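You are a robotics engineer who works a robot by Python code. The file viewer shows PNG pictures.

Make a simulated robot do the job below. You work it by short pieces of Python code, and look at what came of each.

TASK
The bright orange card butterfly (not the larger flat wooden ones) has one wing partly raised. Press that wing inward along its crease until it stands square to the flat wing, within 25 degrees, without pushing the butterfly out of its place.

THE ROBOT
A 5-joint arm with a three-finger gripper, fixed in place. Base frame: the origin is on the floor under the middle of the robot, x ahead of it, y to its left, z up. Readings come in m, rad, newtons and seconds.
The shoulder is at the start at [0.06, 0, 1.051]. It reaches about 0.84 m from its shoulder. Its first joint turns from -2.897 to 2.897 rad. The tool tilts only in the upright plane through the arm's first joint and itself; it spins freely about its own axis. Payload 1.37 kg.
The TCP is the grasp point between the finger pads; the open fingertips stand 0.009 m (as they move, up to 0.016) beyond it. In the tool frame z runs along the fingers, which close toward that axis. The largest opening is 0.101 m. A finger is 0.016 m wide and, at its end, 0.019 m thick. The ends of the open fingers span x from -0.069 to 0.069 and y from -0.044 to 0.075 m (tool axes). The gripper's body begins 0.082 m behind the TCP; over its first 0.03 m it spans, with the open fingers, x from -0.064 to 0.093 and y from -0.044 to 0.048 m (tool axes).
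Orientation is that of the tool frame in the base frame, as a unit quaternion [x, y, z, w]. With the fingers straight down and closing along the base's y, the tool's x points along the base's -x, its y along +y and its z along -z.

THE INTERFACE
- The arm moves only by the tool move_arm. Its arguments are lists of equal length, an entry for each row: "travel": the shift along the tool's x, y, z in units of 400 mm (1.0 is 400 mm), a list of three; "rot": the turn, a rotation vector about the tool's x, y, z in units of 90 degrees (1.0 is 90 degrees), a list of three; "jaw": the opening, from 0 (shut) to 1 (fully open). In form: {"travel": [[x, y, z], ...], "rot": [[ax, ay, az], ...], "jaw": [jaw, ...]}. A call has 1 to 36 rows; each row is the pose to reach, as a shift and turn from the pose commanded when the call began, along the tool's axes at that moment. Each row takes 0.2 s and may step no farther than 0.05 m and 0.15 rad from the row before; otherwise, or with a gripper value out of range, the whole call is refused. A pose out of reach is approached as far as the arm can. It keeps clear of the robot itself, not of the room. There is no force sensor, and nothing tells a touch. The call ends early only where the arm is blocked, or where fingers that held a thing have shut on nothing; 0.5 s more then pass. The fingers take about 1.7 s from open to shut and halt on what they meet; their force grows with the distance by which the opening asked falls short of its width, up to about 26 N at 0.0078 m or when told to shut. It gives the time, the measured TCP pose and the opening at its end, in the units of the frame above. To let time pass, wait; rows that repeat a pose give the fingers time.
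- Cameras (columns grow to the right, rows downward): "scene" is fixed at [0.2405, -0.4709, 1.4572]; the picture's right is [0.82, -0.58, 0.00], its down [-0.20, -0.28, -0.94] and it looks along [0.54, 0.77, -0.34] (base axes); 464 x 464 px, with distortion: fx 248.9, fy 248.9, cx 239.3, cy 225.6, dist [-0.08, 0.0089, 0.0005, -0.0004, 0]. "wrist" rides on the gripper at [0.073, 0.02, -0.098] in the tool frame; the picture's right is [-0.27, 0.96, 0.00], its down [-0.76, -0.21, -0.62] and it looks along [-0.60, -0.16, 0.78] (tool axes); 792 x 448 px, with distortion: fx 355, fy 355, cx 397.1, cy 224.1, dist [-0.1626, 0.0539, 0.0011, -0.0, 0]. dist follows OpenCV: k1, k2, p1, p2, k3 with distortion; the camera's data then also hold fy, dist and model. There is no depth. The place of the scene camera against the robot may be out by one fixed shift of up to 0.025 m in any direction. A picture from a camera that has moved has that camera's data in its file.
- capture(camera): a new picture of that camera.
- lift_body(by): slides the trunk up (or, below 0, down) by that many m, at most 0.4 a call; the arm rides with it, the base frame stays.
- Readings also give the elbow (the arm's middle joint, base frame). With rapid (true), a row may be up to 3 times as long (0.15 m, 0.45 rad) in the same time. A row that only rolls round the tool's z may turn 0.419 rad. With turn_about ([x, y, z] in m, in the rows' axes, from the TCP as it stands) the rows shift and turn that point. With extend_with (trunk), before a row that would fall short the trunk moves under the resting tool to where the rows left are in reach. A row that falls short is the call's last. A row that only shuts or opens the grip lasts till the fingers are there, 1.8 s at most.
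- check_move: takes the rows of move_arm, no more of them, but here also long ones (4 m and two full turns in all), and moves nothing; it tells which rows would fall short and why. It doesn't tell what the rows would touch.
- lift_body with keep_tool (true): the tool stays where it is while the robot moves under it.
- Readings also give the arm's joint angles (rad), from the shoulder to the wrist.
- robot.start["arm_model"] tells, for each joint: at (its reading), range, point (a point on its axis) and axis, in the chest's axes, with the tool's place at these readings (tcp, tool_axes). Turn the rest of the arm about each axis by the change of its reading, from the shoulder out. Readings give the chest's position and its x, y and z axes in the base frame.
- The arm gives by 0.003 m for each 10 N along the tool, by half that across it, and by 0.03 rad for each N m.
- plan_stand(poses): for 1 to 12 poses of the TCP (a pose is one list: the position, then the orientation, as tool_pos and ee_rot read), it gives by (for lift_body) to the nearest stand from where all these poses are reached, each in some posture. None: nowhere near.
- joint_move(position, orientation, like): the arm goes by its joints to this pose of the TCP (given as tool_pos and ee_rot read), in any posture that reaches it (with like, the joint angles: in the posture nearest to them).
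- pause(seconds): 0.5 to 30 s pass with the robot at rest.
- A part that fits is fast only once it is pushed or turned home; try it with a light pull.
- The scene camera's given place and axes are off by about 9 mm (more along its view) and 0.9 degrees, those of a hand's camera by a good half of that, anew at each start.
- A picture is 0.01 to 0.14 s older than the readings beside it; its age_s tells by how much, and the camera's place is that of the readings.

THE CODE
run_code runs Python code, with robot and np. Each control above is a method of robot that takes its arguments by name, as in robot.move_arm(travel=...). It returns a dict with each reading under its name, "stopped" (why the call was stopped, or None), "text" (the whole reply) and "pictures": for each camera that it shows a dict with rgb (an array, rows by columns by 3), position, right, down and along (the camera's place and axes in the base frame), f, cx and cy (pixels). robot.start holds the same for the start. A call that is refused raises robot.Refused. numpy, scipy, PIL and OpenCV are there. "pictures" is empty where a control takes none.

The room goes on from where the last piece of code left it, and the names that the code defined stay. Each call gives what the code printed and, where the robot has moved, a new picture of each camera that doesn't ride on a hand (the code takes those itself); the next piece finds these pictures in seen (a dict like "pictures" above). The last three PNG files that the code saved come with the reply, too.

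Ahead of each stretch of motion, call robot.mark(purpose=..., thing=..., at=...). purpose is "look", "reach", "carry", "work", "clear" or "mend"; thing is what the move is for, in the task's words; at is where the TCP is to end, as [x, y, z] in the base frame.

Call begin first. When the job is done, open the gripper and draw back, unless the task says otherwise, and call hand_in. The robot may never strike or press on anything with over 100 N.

Request:
begin()

```text
The code runs in /workdir/runs/start0.
t: 0.0
tool_pos: [0.3372, 0.3407, 0.9466]
ee_rot: [0.0, 1.0, -0.001, 0.0]
grip_width: 0.0984
joint angles: [-0.887, 0.562, 0.0, 1.677, 0.0, 0.901, 0.887]
elbow: [0.1933, 0.1626, 1.317]
trunk travel left (down, up): [-0.45, 0.14]
chest position: [-0.0009, 0.0021, 1.0511]
chest axes: [[1.0, -0.0002, 0.0003], [0.0002, 1.0, -0.0016], [-0.0003, 0.0016, 1.0]]
at 0 s; pictures: scene
```

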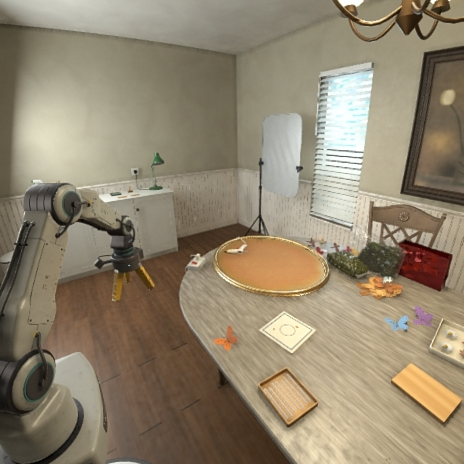

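```python
from PIL import Image
import cv2
s=robot.start
print({k:v for k,v in s.items() if k not in('pictures',)})
for c,p in s['pictures'].items():
    print(c,{k:v for k,v in p.items() if k!='rgb'})
p=s['pictures']['scene']
Image.fromarray(p['rgb']).resize((1392,1392),Image.LANCZOS).save('scene.png')
Image.fromarray(p['rgb'][310:370,195:255]).resize((960,960),Image.BICUBIC).save('crop.png')
w=robot.capture(camera='wrist')
print(w['text'])
pw=w['pictures']['wrist']
print({k:v for k,v in pw.items() if k!='rgb'})
Image.fromarray(pw['rgb']).save('wrist.png')
```

```text
{'stopped': None, 'text': 't: 0.0\ntool_pos: [0.3372, 0.3407, 0.9466]\nee_rot: [0.0, 1.0, -0.001, 0.0]\ngrip_width: 0.0984\njoint angles: [-0.887, 0.562, 0.0, 1.677, 0.0, 0.901, 0.887]\nelbow: [0.1933, 0.1626, 1.317]\ntrunk travel left (down, up): [-0.45, 0.14]\nchest position: [-0.0009, 0.0021, 1.0511]\nchest axes: [[1.0, -0.0002, 0.0003], [0.0002, 1.0, -0.0016], [-0.0003, 0.0016, 1.0]]', 't': 0.0, 'tool_pos': [0.3372, 0.3407, 0.9466], 'ee_rot': [0.0, 1.0, -0.001, 0.0], 'grip_width': 0.0984, 'joint angles': [-0.887, 0.562, 0.0, 1.677, 0.0, 0.901, 0.887], 'elbow': [0.1933, 0.1626, 1.317], 'trunk travel left (down, up)': [-0.45, 0.14], 'chest position': [-0.0009, 0.0021, 1.0511], 'chest axes': [[1.0, -0.0002, 0.0003], [0.0002, 1.0, -0.0016], [-0.0003, 0.0016, 1.0]], 'arm_model': {'at': [-0.88628, 0.56287, 0.0, 1.67761, 0.0, 0.90059, 0.88645], 'range': [[-2.86234, 2.86234], [-1.46608, 2.05949], [0.0, 0.0], [0.03491, 2.56563], [0.0, 0.0], [-2.00713, 2.00713], [-3.00197, 3.00197]], 'point': [[0.0603, -0.0015, -0.1563], [0.0604, -0.0017, 0.0001], [0.0946, 0.04, 0.0858], [0.1932, 0.1604, 0.2673], [0.2486, 0.2284, 0.2425], [0.3374, 0.3373, 0.1315], [0.3374, 0.3375, 0.0615]], 'axis': [[-0.0003, 0.0016, -1.0], [-0.7747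, 0.6323, 0.0013], [0.0, 0.0, 0.0], [-0.7747, 0.6323, 0.0013], [0.0, 0.0, 0.0], [-0.7747, 0.6323, 0.0013], [0.0, 0.002, -1.0]], 'slides': [False, False, False, False, False, False, False], 'tcp': [0.3373, 0.3378, -0.1034], 'tool_axes': [[-1.0, 0.0003, 0.0], [0.0003, 1.0, 0.002], [0.0, 0.002, -1.0]]}}
scene {'position': array([ 0.2405, -0.4709,  1.4572]), 'right': array([ 0.8167, -0.5771,  0.    ]), 'down': array([-0.1953, -0.2764, -0.941 ]), 'along': array([ 0.543 ,  0.7685, -0.3384]), 'f': 248.9, 'cx': 239.3, 'cy': 225.6, 'fy': 248.9, 'dist': array([-0.08  ,  0.0089,  0.0005, -0.0004,  0.    ]), 'model': 'radial', 'age_s': 0.094}
wrist {'position': array([0.2648, 0.3593, 1.0439]), 'right': array([ 0.264 ,  0.9646, -0.0012]), 'down': array([ 0.7559, -0.2061,  0.6214]), 'along': array([ 0.599 , -0.1648, -0.7835]), 'f': 355.0, 'cx': 397.1, 'cy': 224.1, 'fy': 355.0, 'dist': array([-0.1626,  0.0539,  0.0011, -0.    ,  0.    ]), 'model': 'radial', 'age_s': 0.023}
taken
{'position': array([0.2648, 0.3593, 1.0439]), 'right': array([ 0.264 ,  0.9646, -0.0012]), 'down': array([ 0.7559, -0.2061,  0.6214]), 'along': array([ 0.599 , -0.1648, -0.7835]), 'f': 355.0, 'cx': 397.1, 'cy': 224.1, 'fy': 355.0, 'dist': array([-0.1626,  0.0539,  0.0011, -0.    ,  0.    ]), 'model': 'radial', 'age_s': 0.023}
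at 0 s; pictures: scene.png, crop.png, wrist.png
```

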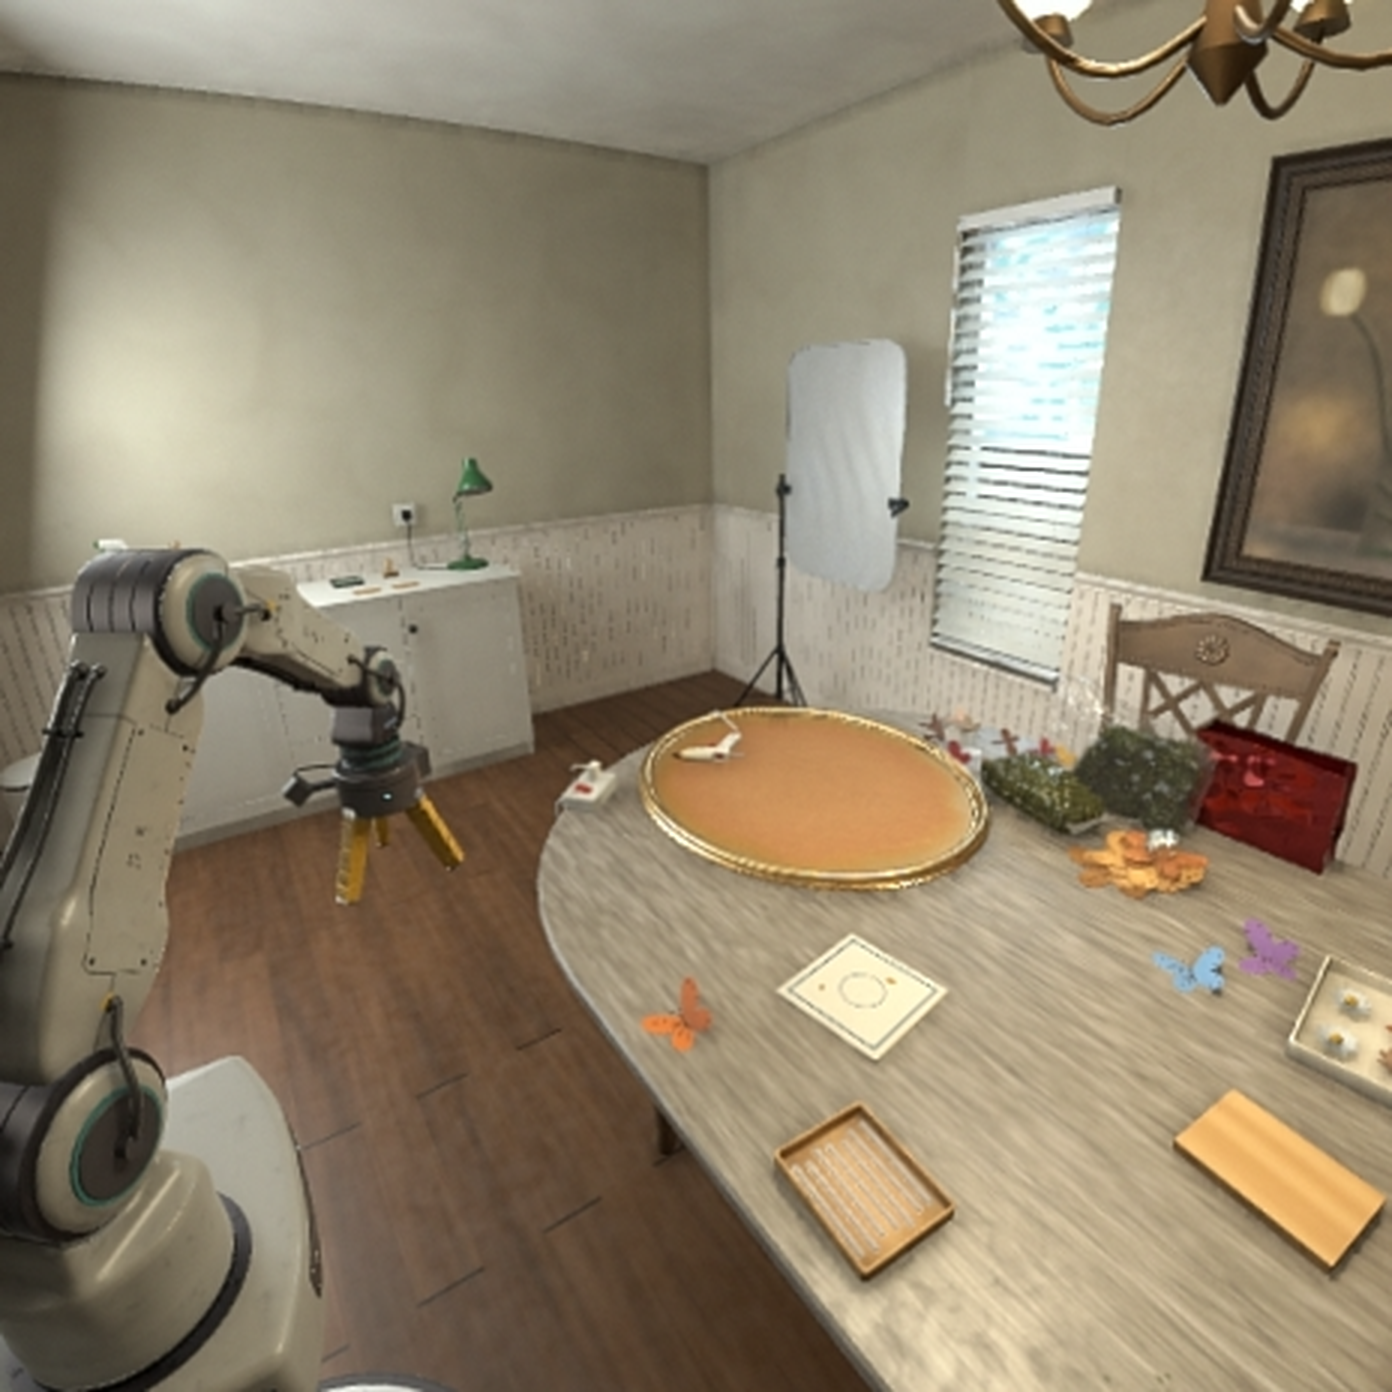

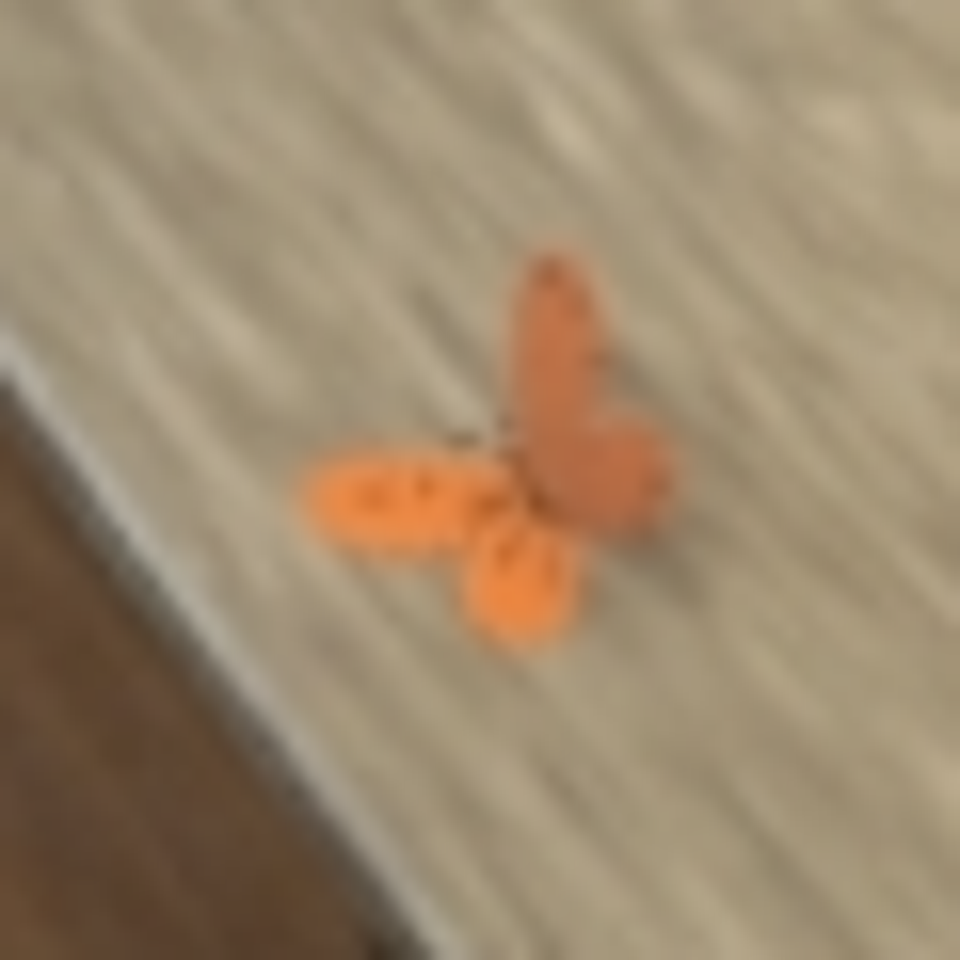

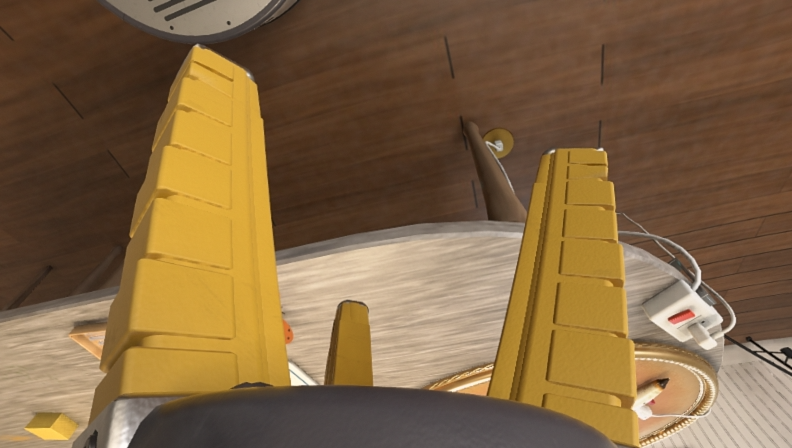

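```python
from scipy.spatial.transform import Rotation as Rot
from scipy.optimize import least_squares
def Kof(p): return np.array([[p['f'],0,p['cx']],[0,p['fy'],p['cy']],[0,0,1.]])
def Rof(p):
    R=np.array([p['right'],p['down'],p['along']],float).T
    u,_,vt=np.linalg.svd(R); return u@vt
def ray(p,uv):
    n=cv2.undistortPointsIter(np.array(uv,float).reshape(-1,1,2),Kof(p),np.array(p['dist'],float),None,None,(3,100,1e-10)).reshape(2)
    d=Rof(p)@np.array([n[0],n[1],1]); return np.array(p['position'],float),d/np.linalg.norm(d)
def proj(p,X):
    X=np.array(X,float).reshape(-1,3)
    c=(X-p['position'])@Rof(p)
    return cv2.projectPoints(c,np.zeros(3),np.zeros(3),Kof(p),np.array(p['dist'],float))[0].reshape(-1,2)
def onz(p,uv,z):
    o,d=ray(p,uv); return o+d*(z-o[2])/d[2]
def tri(obs):
    A=np.zeros((3,3));b=np.zeros(3);rs=[]
    for p,uv in obs:
        o,d=ray(p,uv);M=np.eye(3)-np.outer(d,d);A+=M;b+=M@o;rs.append((o,M))
    X=np.linalg.solve(A,b)
    return X,[round(float(np.linalg.norm(M@(X-o))),4) for o,M in rs]
def crop(p,x0,y0,x1,y1,k,name):
    Image.fromarray(p['rgb'][y0:y1,x0:x1]).resize(((x1-x0)*k,(y1-y0)*k),Image.BICUBIC).save(name)
np.set_printoptions(precision=4,suppress=True)
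S0=s['pictures']['scene'];W0=pw
try:
    print(ray(S0,(229,341)))
except Exception as e:
    print(e)
    def ray(p,uv):
        xd=(uv[0]-p['cx'])/p['f'];yd=(uv[1]-p['cy'])/p['fy'];k1,k2,p1,p2,k3=p['dist'];x,y=xd,yd
        for i in range(100):
            r=x*x+y*y;c=1+k1*r+k2*r*r+k3*r**3
            x,y=(xd-2*p1*x*y-p2*(r+2*x*x))/c,(yd-p1*(r+2*y*y)-2*p2*x*y)/c
        d=Rof(p)@np.array([x,y,1]); return np.array(p['position'],float),d/np.linalg.norm(d)
f=lambda u,v:((u+.5)/3-.5,(v+.5)/3-.5)
print('switch',tri([(S0,f(584,789)),(W0,(681,317))]))
print('gun tip',tri([(S0,f(674,754)),(W0,(668,380))]))
print('tray corner',tri([(S0,f(775,1153)),(W0,(70,333))]))
print('tray corner',tri([(S0,f(866,1274)),(W0,(70,333))]))
g=lambda u,v:(195+(u+.5)/16-.5,310+(v+.5)/16-.5)
print('flat tip',tri([(S0,g(305,490)),(W0,(291,325))]))
for z in (0.72,0.75,0.78):
    print(z,[onz(S0,g(*q),z) for q in [(305,490),(520,650),(500,455),(555,525),(550,245),(675,470)]])
crop(W0,0,250,400,448,3,'w.png')
```

```text
(array([ 0.2405, -0.4709,  1.4572]), array([ 0.3766,  0.5987, -0.7069]))
switch (array([0.7277, 0.6415, 0.7967]), [0.0179, 0.0179])
gun tip (array([0.948 , 0.6841, 0.788 ]), [0.0192, 0.0192])
tray corner (array([ 0.5213, -0.1303,  0.8328]), [0.0283, 0.0283])
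tray corner (array([ 0.5537, -0.2281,  0.7809]), [0.0131, 0.0131])
flat tip (array([0.5651, 0.1393, 0.7873]), [0.0099, 0.0099])
0.72 [array([0.5866, 0.1912, 0.72  ]), array([0.6028, 0.1201, 0.72  ]), array([0.6315, 0.1738, 0.72  ]), array([0.6302, 0.1473, 0.72  ]), array([0.6815, 0.2283, 0.72  ]), array([0.6636, 0.1452, 0.72  ])]
0.75 [array([0.5726, 0.1642, 0.75  ]), array([0.588 , 0.0961, 0.75  ]), array([0.6155, 0.1476, 0.75  ]), array([0.6143, 0.1221, 0.75  ]), array([0.6636, 0.1999, 0.75  ]), array([0.6464, 0.1201, 0.75  ])]
0.78 [array([0.5585, 0.1373, 0.78  ]), array([0.5733, 0.072 , 0.78  ]), array([0.5996, 0.1213, 0.78  ]), array([0.5984, 0.097 , 0.78  ]), array([0.6456, 0.1714, 0.78  ]), array([0.6292, 0.0951, 0.78  ])]
at 0 s; pictures: w.png
```

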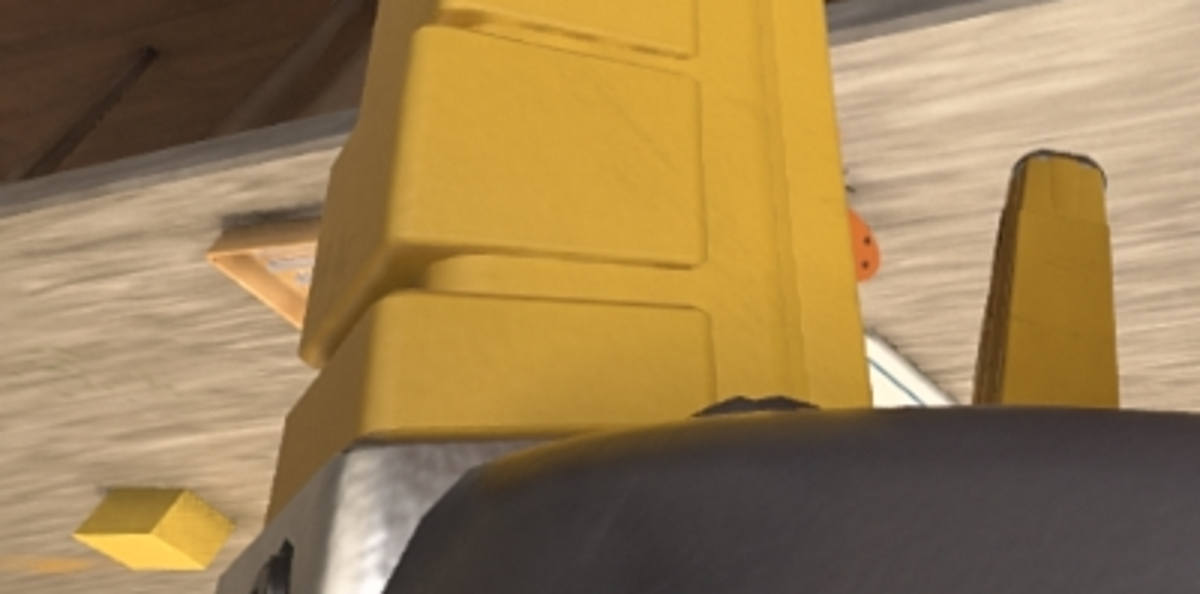

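```python
J1=np.array([0.0594,0.0006])
def mkR(p,tilt,head):
    # tilt: tool z leans away from the robot; head: heading (deg) of tool -y in the base's xy plane
    az=np.arctan2(p[1]-J1[1],p[0]-J1[0]);t=np.radians(tilt);h=np.radians(head)
    z=np.array([np.sin(t)*np.cos(az),np.sin(t)*np.sin(az),-np.cos(t)])
    u=-np.array([np.cos(h),np.sin(h),0.]); u[2]=-(u[:2]@z[:2])/z[2]
    y=u/np.linalg.norm(u); x=np.cross(y,z)
    return np.array([x,y,z]).T
cmd=dict(p=np.array(s['tool_pos']),R=Rot.from_quat(s['ee_rot']).as_matrix())
def rows(poses,jaws):
    tr=[list(map(float,cmd['R'].T@(p-cmd['p'])/0.4)) for p,R in poses]
    ro=[list(map(float,Rot.from_matrix(cmd['R'].T@R).as_rotvec()/(np.pi/2))) for p,R in poses]
    return dict(travel=tr,rot=ro,jaw=[float(j) for j in jaws])
Rt0=Rot.from_quat(s['ee_rot']).as_matrix()
camP=Rt0.T@(W0['position']-np.array(s['tool_pos']));camR=Rt0.T@Rof(W0)
print(camP,camR)
def fakecam(p,R):
    q=dict(W0);q['position']=p+R@camP;M=R@camR;q['right'],q['down'],q['along']=M.T;return q
P0=np.array(s['tool_pos']);P1=np.array([0.575,0.12,0.89])
def path1(u):
    p=P0+(P1-P0)*u; return p,mkR(p,15*u,-90+90*u)
print(path1(0)[1])
B=np.array([[0.565,0.15,0.765],[0.58,0.085,0.765],[0.607,0.12,0.765],[0.64,0.155,0.79],[0.63,0.09,0.785]])
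for u in (0,.4,.5,.6,.7,.8,1):
    print(u,proj(fakecam(*path1(u)),B).round().tolist())
us=np.linspace(0,1,15)[1:]
print(robot.check_move(**rows([path1(u) for u in us],[1]*14))['text'])
```

```text
[ 0.0724  0.0184 -0.0973] [[-0.2639 -0.7559 -0.5991]
 [ 0.9645 -0.2074 -0.1633]
 [-0.0008 -0.6209  0.7839]]
[[-1. -0.  0.]
 [-0.  1.  0.]
 [-0.  0. -1.]]
0 [[298.0, 302.0], [260.0, 317.0], [292.0, 325.0], [323.0, 351.0], [277.0, 350.0]]
0.4 [[229.0, 169.0], [156.0, 164.0], [196.0, 196.0], [223.0, 247.0], [156.0, 220.0]]
0.5 [[242.0, 131.0], [159.0, 113.0], [197.0, 155.0], [220.0, 214.0], [149.0, 175.0]]
0.6 [[270.0, 97.0], [180.0, 63.0], [213.0, 115.0], [229.0, 183.0], [157.0, 130.0]]
0.7 [[313.0, 75.0], [222.0, 21.0], [245.0, 84.0], [249.0, 158.0], [181.0, 89.0]]
0.8 [[366.0, 70.0], [282.0, -4.0], [290.0, 65.0], [280.0, 144.0], [223.0, 60.0]]
1 [[470.0, 119.0], [426.0, 20.0], [397.0, 86.0], [356.0, 158.0], [337.0, 58.0]]
every row is in reach
at 0 s; pictures: scene
```

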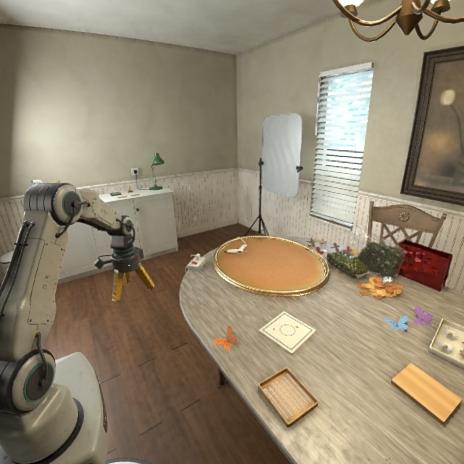

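```python
log=[]
def go(poses,jaws,**kw):
    r=robot.move_arm(**rows(poses,jaws),**kw)
    cmd['p'],cmd['R']=poses[-1]
    e=Rot.from_matrix(Rot.from_quat(r['ee_rot']).as_matrix()@cmd['R'].T).as_rotvec()
    print(r['text']);print('err',np.array(r['tool_pos'])-cmd['p'],e)
    log.append(r);return r
views=[dict(pic=W0,p=np.array(s['tool_pos']),R=Rt0,w=s['grip_width'])]
def snap(r,name):
    c=robot.capture(camera='wrist');p=c['pictures']['wrist']
    views.append(dict(pic=p,p=np.array(r['tool_pos']),R=Rot.from_quat(r['ee_rot']).as_matrix(),w=r['grip_width']))
    Image.fromarray(p['rgb']).resize((1584,896),Image.BICUBIC).save(name);return p
PA=np.array([0.535,0.165,0.915])
def path1(u):
    p=P0+(PA-P0)*u; return p,mkR(p,6*u,-90+78*u)
print(proj(fakecam(*path1(1)),B).round().tolist())
def ease(n,a=0.2):
    t=(np.arange(n)+.5)/n;v=np.minimum(1,np.minimum(t,1-t)/a);return np.cumsum(v)/v.sum()
us=ease(13)
robot.mark(purpose='reach',thing='orange card butterfly',at=PA.tolist())
r=go([path1(u) for u in us],[1]*13)
W1=snap(r,'w1.png')
```

```text
[[366.0, 71.0], [293.0, -8.0], [292.0, 61.0], [275.0, 137.0], [227.0, 47.0]]
t: 3.9
tool_pos: [0.5341, 0.1626, 0.9144]
ee_rot: [-0.629, 0.776, -0.019, 0.048]
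grip_width: 0.0984
joint angles: [-0.33, 0.716, 0.0, 1.518, 0.0, 0.803, -1.033]
elbow: [0.2958, 0.0788, 1.283]
joints allow a turn about the tool's z of: [4.014, -1.92]
trunk travel left (down, up): [-0.45, 0.14]
chest position: [-0.0005, 0.0012, 1.0507]
chest axes: [[1.0, 0.0, -0.0001], [0.0, 1.0, -0.0011], [0.0001, 0.0011, 1.0]]
err [-0.0009 -0.0024 -0.0006] [-0.0031  0.0005 -0.0016]
at 4 s; pictures: scene, w1.png
```

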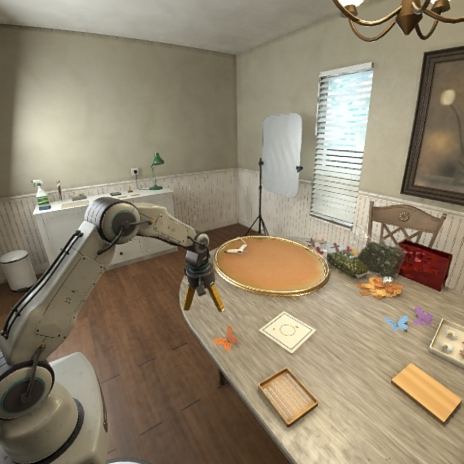

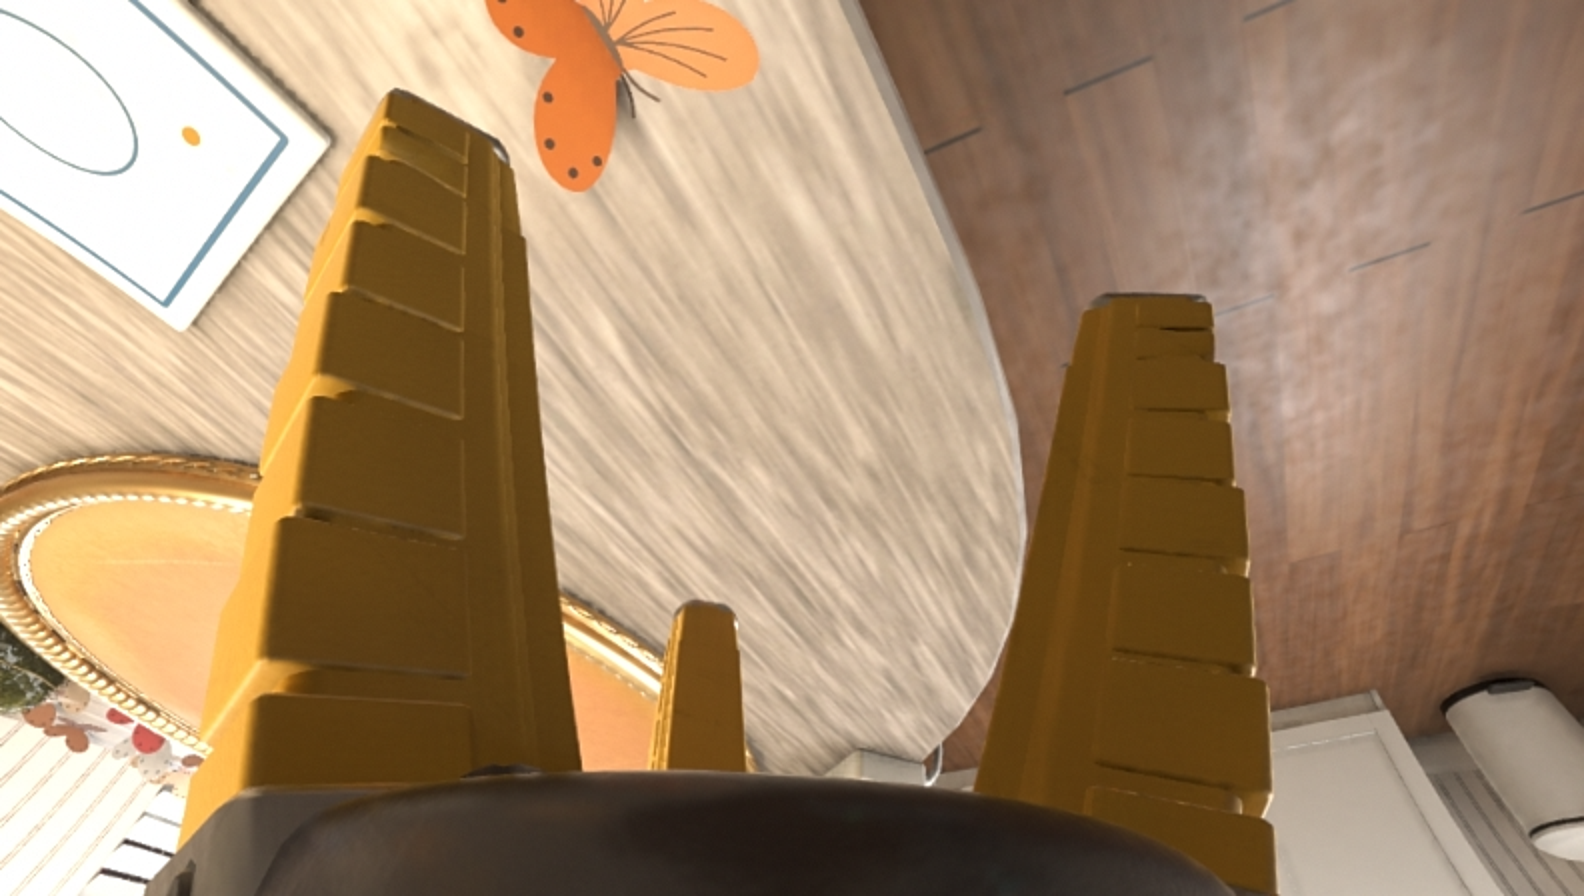

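```python
h=lambda u,v:((u+.5)/2-.5,(v+.5)/2-.5)
print(tri([(W0,(288.7,330.0)),(W1,h(597,161))]))
print(tri([(W0,(287.7,337.7)),(W1,h(573,173))]))
print('w/scene',tri([(S0,g(550,268)),(W1,h(573,173))]))
print('card corner',tri([(S0,f(778,990)),(W1,h(332,140))]),tri([(S0,f(853,933)),(W1,h(182,332))]))
for z in (0.74,0.76,0.78):
    print(z,[onz(W1,h(*q),z) for q in [(757,65),(585,8),(622,75)]])
    print('  edge W1',[onz(W1,h(*q),z)[:2] for q in [(858,0),(925,150),(985,300),(1020,450)]])
    print('  edge W0',[onz(W0,q,z)[:2] for q in [(10,311),(110,288),(285,249),(400,227),(500,221)]])
crop(W1,230,0,400,110,8,'c.png')
```

```text
(array([0.5981, 0.1259, 0.7832]), [0.0032, 0.0032])
(array([0.6032, 0.1239, 0.7915]), [0.0034, 0.0034])
w/scene (array([0.6033, 0.1213, 0.8218]), [0.0115, 0.0115])
card corner (array([0.7055, 0.0761, 0.7781]), [0.0158, 0.0158]) (array([0.8655, 0.1005, 0.7705]), [0.0163, 0.0163])
0.74 [array([0.5489, 0.1323, 0.74  ]), array([0.5928, 0.087 , 0.74  ]), array([0.5944, 0.1124, 0.74  ])]
  edge W1 [array([0.508 , 0.1286]), array([0.5072, 0.1866]), array([0.5073, 0.2576]), array([0.5173, 0.3478])]
  edge W0 [array([ 0.5041, -0.3473]), array([ 0.5011, -0.1345]), array([0.4985, 0.158 ]), array([0.5019, 0.2974]), array([0.5227, 0.4057])]
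0.76 [array([0.5446, 0.1293, 0.76  ]), array([0.5852, 0.0874, 0.76  ]), array([0.5867, 0.1109, 0.76  ])]
  edge W1 [array([0.5068, 0.1259]), array([0.506 , 0.1795]), array([0.5061, 0.2452]), array([0.5153, 0.3286])]
  edge W0 [array([ 0.4884, -0.3008]), array([ 0.4855, -0.102 ]), array([0.4831, 0.1713]), array([0.4863, 0.3014]), array([0.5057, 0.4026])]
0.78 [array([0.5403, 0.1263, 0.78  ]), array([0.5775, 0.0878, 0.78  ]), array([0.5789, 0.1094, 0.78  ])]
  edge W1 [array([0.5055, 0.1232]), array([0.5048, 0.1725]), array([0.5049, 0.2328]), array([0.5134, 0.3094])]
  edge W0 [array([ 0.4726, -0.2543]), array([ 0.47  , -0.0695]), array([0.4677, 0.1845]), array([0.4707, 0.3055]), array([0.4887, 0.3996])]
at 4 s; pictures: c.png
```

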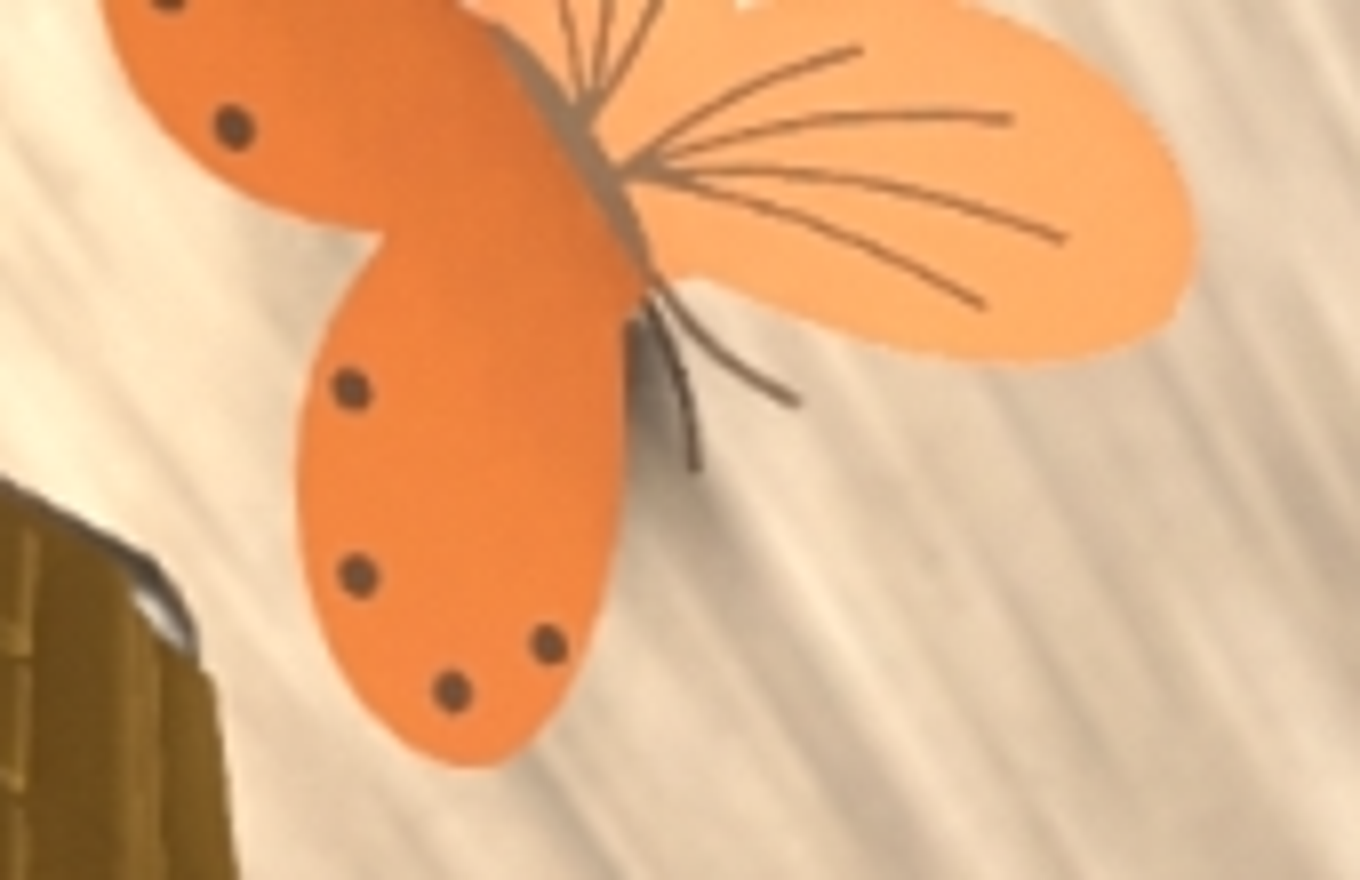

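```python
state=dict(p=PA.copy(),tilt=6.,head=-12.,jaw=1.)
def seg(p,tilt,head,jaw,n):
    p=np.array(p,float);us=ease(n) if n>2 else np.linspace(0,1,n+1)[1:]
    L=lambda a,b,u:a+(b-a)*u
    poses=[(L(state['p'],p,u),mkR(L(state['p'],p,u),L(state['tilt'],tilt,u),L(state['head'],head,u))) for u in us]
    r=go(poses,[L(state['jaw'],jaw,u) for u in us])
    state.update(p=p,tilt=tilt,head=head,jaw=jaw);return r
PB=np.array([0.570,0.098,0.850])
B=np.array([[0.547,0.131,0.75],[0.56,0.07,0.75],[0.59,0.10,0.75],[0.605,0.125,0.79],[0.605,0.07,0.78]])
print(proj(fakecam(PB,mkR(PB,12,-3)),B).round().tolist())
robot.mark(purpose='reach',thing='orange card butterfly',at=PB.tolist())
r=seg(PB,12,-3,0.8,7)
W2=snap(r,'w2.png')
```

```text
[[484.0, 141.0], [436.0, 44.0], [400.0, 108.0], [375.0, 188.0], [340.0, 87.0]]
t: 5.6
tool_pos: [0.5695, 0.0979, 0.8484]
ee_rot: [-0.685, 0.721, -0.057, 0.088]
grip_width: 0.08
joint angles: [-0.19, 0.822, 0.0, 1.606, 0.0, 0.506, -1.33]
elbow: [0.3239, 0.0517, 1.2545]
joints allow a turn about the tool's z of: [4.189, -1.571]
trunk travel left (down, up): [-0.45, 0.14]
chest position: [-0.0004, 0.001, 1.0507]
chest axes: [[1.0, 0.0, -0.0003], [0.0, 1.0, -0.001], [0.0003, 0.001, 1.0]]
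err [-0.0005 -0.0001 -0.0016] [ 0.0002 -0.0006 -0.0039]
at 6 s; pictures: scene, w2.png
```

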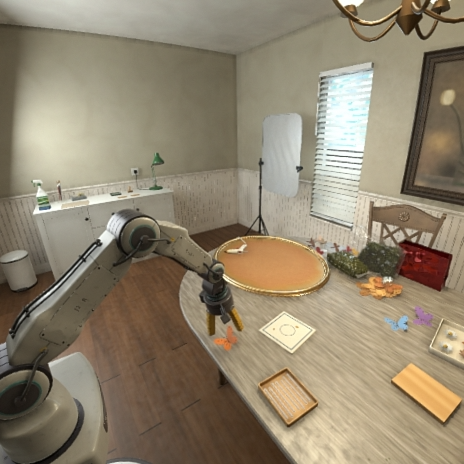

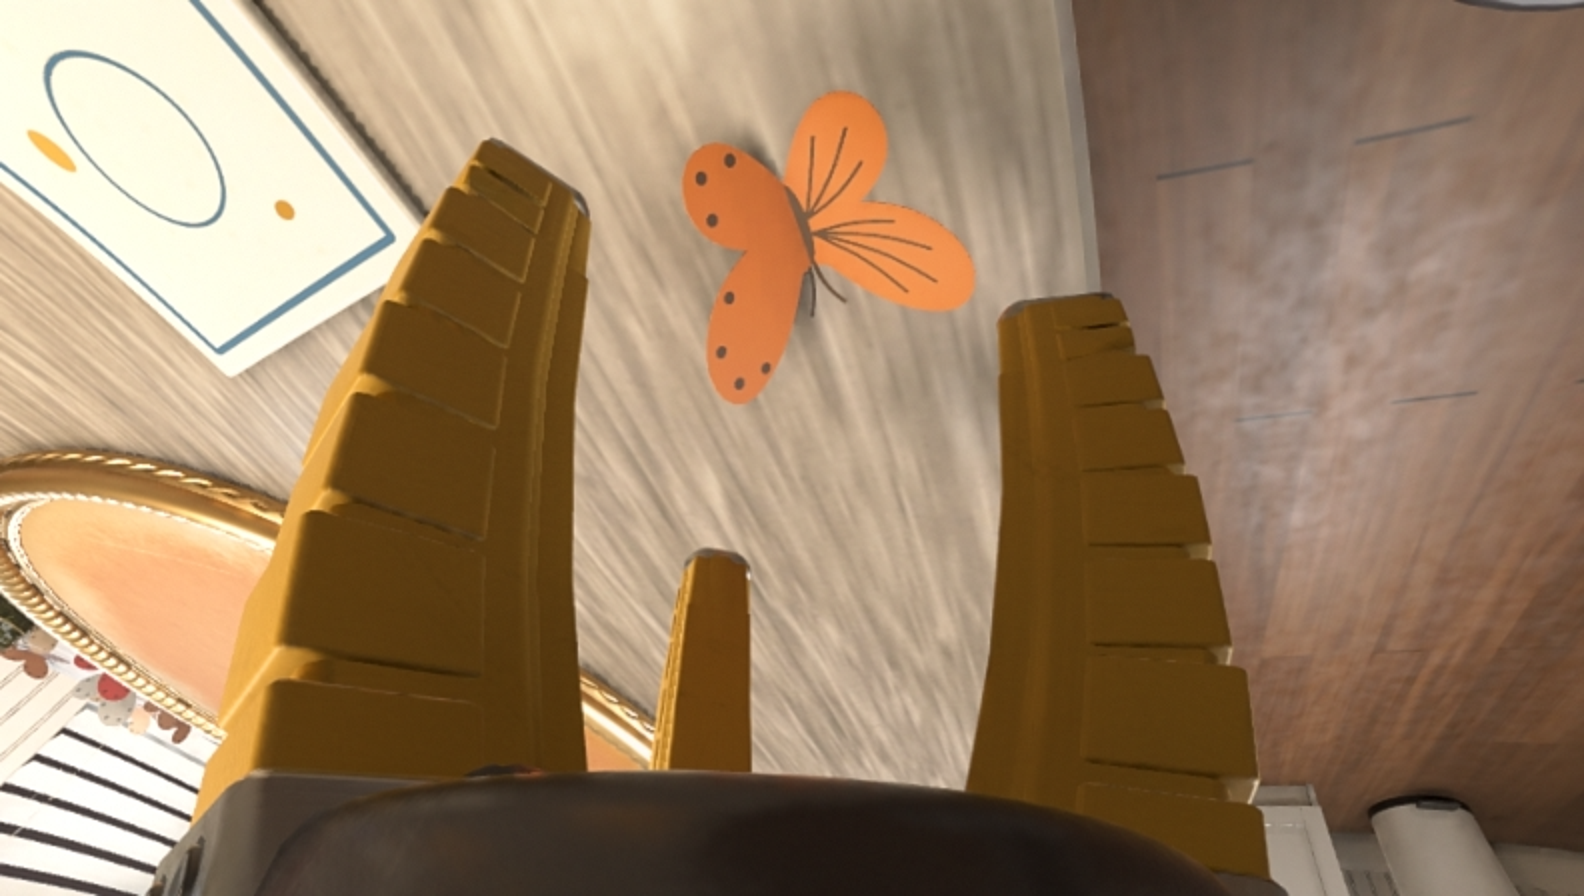

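```python
def dot(p,uv,rad=5):
    im=p['rgb'].astype(float)[...,0];u,v=uv
    for it in range(4):
        x0,y0=int(round(u)),int(round(v))
        ys,xs=np.mgrid[max(0,y0-rad):y0+rad+1,x0-rad:x0+rad+1]
        a=im[ys,xs];m=(xs-u)**2+(ys-v)**2<=rad**2
        hi=np.percentile(a[m],70);lo=a[m].min()
        w=np.clip((hi-a)/(hi-lo)-0.25,0,0.6)*m
        u,v=(w*xs).sum()/w.sum(),(w*ys).sum()/w.sum()
    return np.array([u,v])
obs={}
def add(n,i,uv): obs.setdefault(n,{})[i]=np.array(uv,float)
for n,a,b in [('d1',(597,161),(766,368)),('d2',(573,173),(739,384)),('d3',(549,144),(721,352)),('d4',(548,97),(729,298)),('d5',(518,32),(712,220)),('d6',None,(701,178)),('d7',None,(730,160))]:
    if a: add(n,1,dot(W1,h(*a)))
    add(n,2,dot(W2,h(*b)))
add('d1',0,dot(W0,(288.7,330.0),2));add('d2',0,dot(W0,(287.7,337.7),2))
print(obs)
for n in obs:
    if 1 in obs[n]: print(n,tri([(views[i]['pic'],obs[n][i]) for i in (1,2)]))
crop(W2,330,35,500,210,7,'c2.png')
crop(W2,200,50,600,330,4,'c3.png')
crop(W1,170,30,630,330,3,'c4.png')
```

```text
{'d1': {1: array([298.1642,  80.1608]), 2: array([382.5655, 183.6375]), 0: array([288.6136, 329.6995])}, 'd2': {1: array([286.1008,  86.0331]), 2: array([369.2283, 191.4416]), 0: array([287.9041, 337.7534])}, 'd3': {1: array([274.3514,  71.5078]), 2: array([360.2354, 175.6177])}, 'd4': {1: array([273.4347,  48.2319]), 2: array([364.1686, 148.5155])}, 'd5': {1: array([258.7873,  15.5195]), 2: array([355.6195, 109.7498])}, 'd6': {2: array([350.09  ,  88.7806])}, 'd7': {2: array([364.4878,  79.7714])}}
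d1 (array([0.6031, 0.1285, 0.778 ]), [0.0005, 0.0005])
d2 (array([0.6086, 0.1265, 0.7864]), [0.0005, 0.0005])
d3 (array([0.6093, 0.1149, 0.7868]), [0.0006, 0.0006])
d4 (array([0.6041, 0.1032, 0.7794]), [0.0006, 0.0006])
d5 (array([0.6017, 0.0826, 0.7753]), [0.0006, 0.0006])
at 6 s; pictures: c2.png, c3.png, c4.png
```

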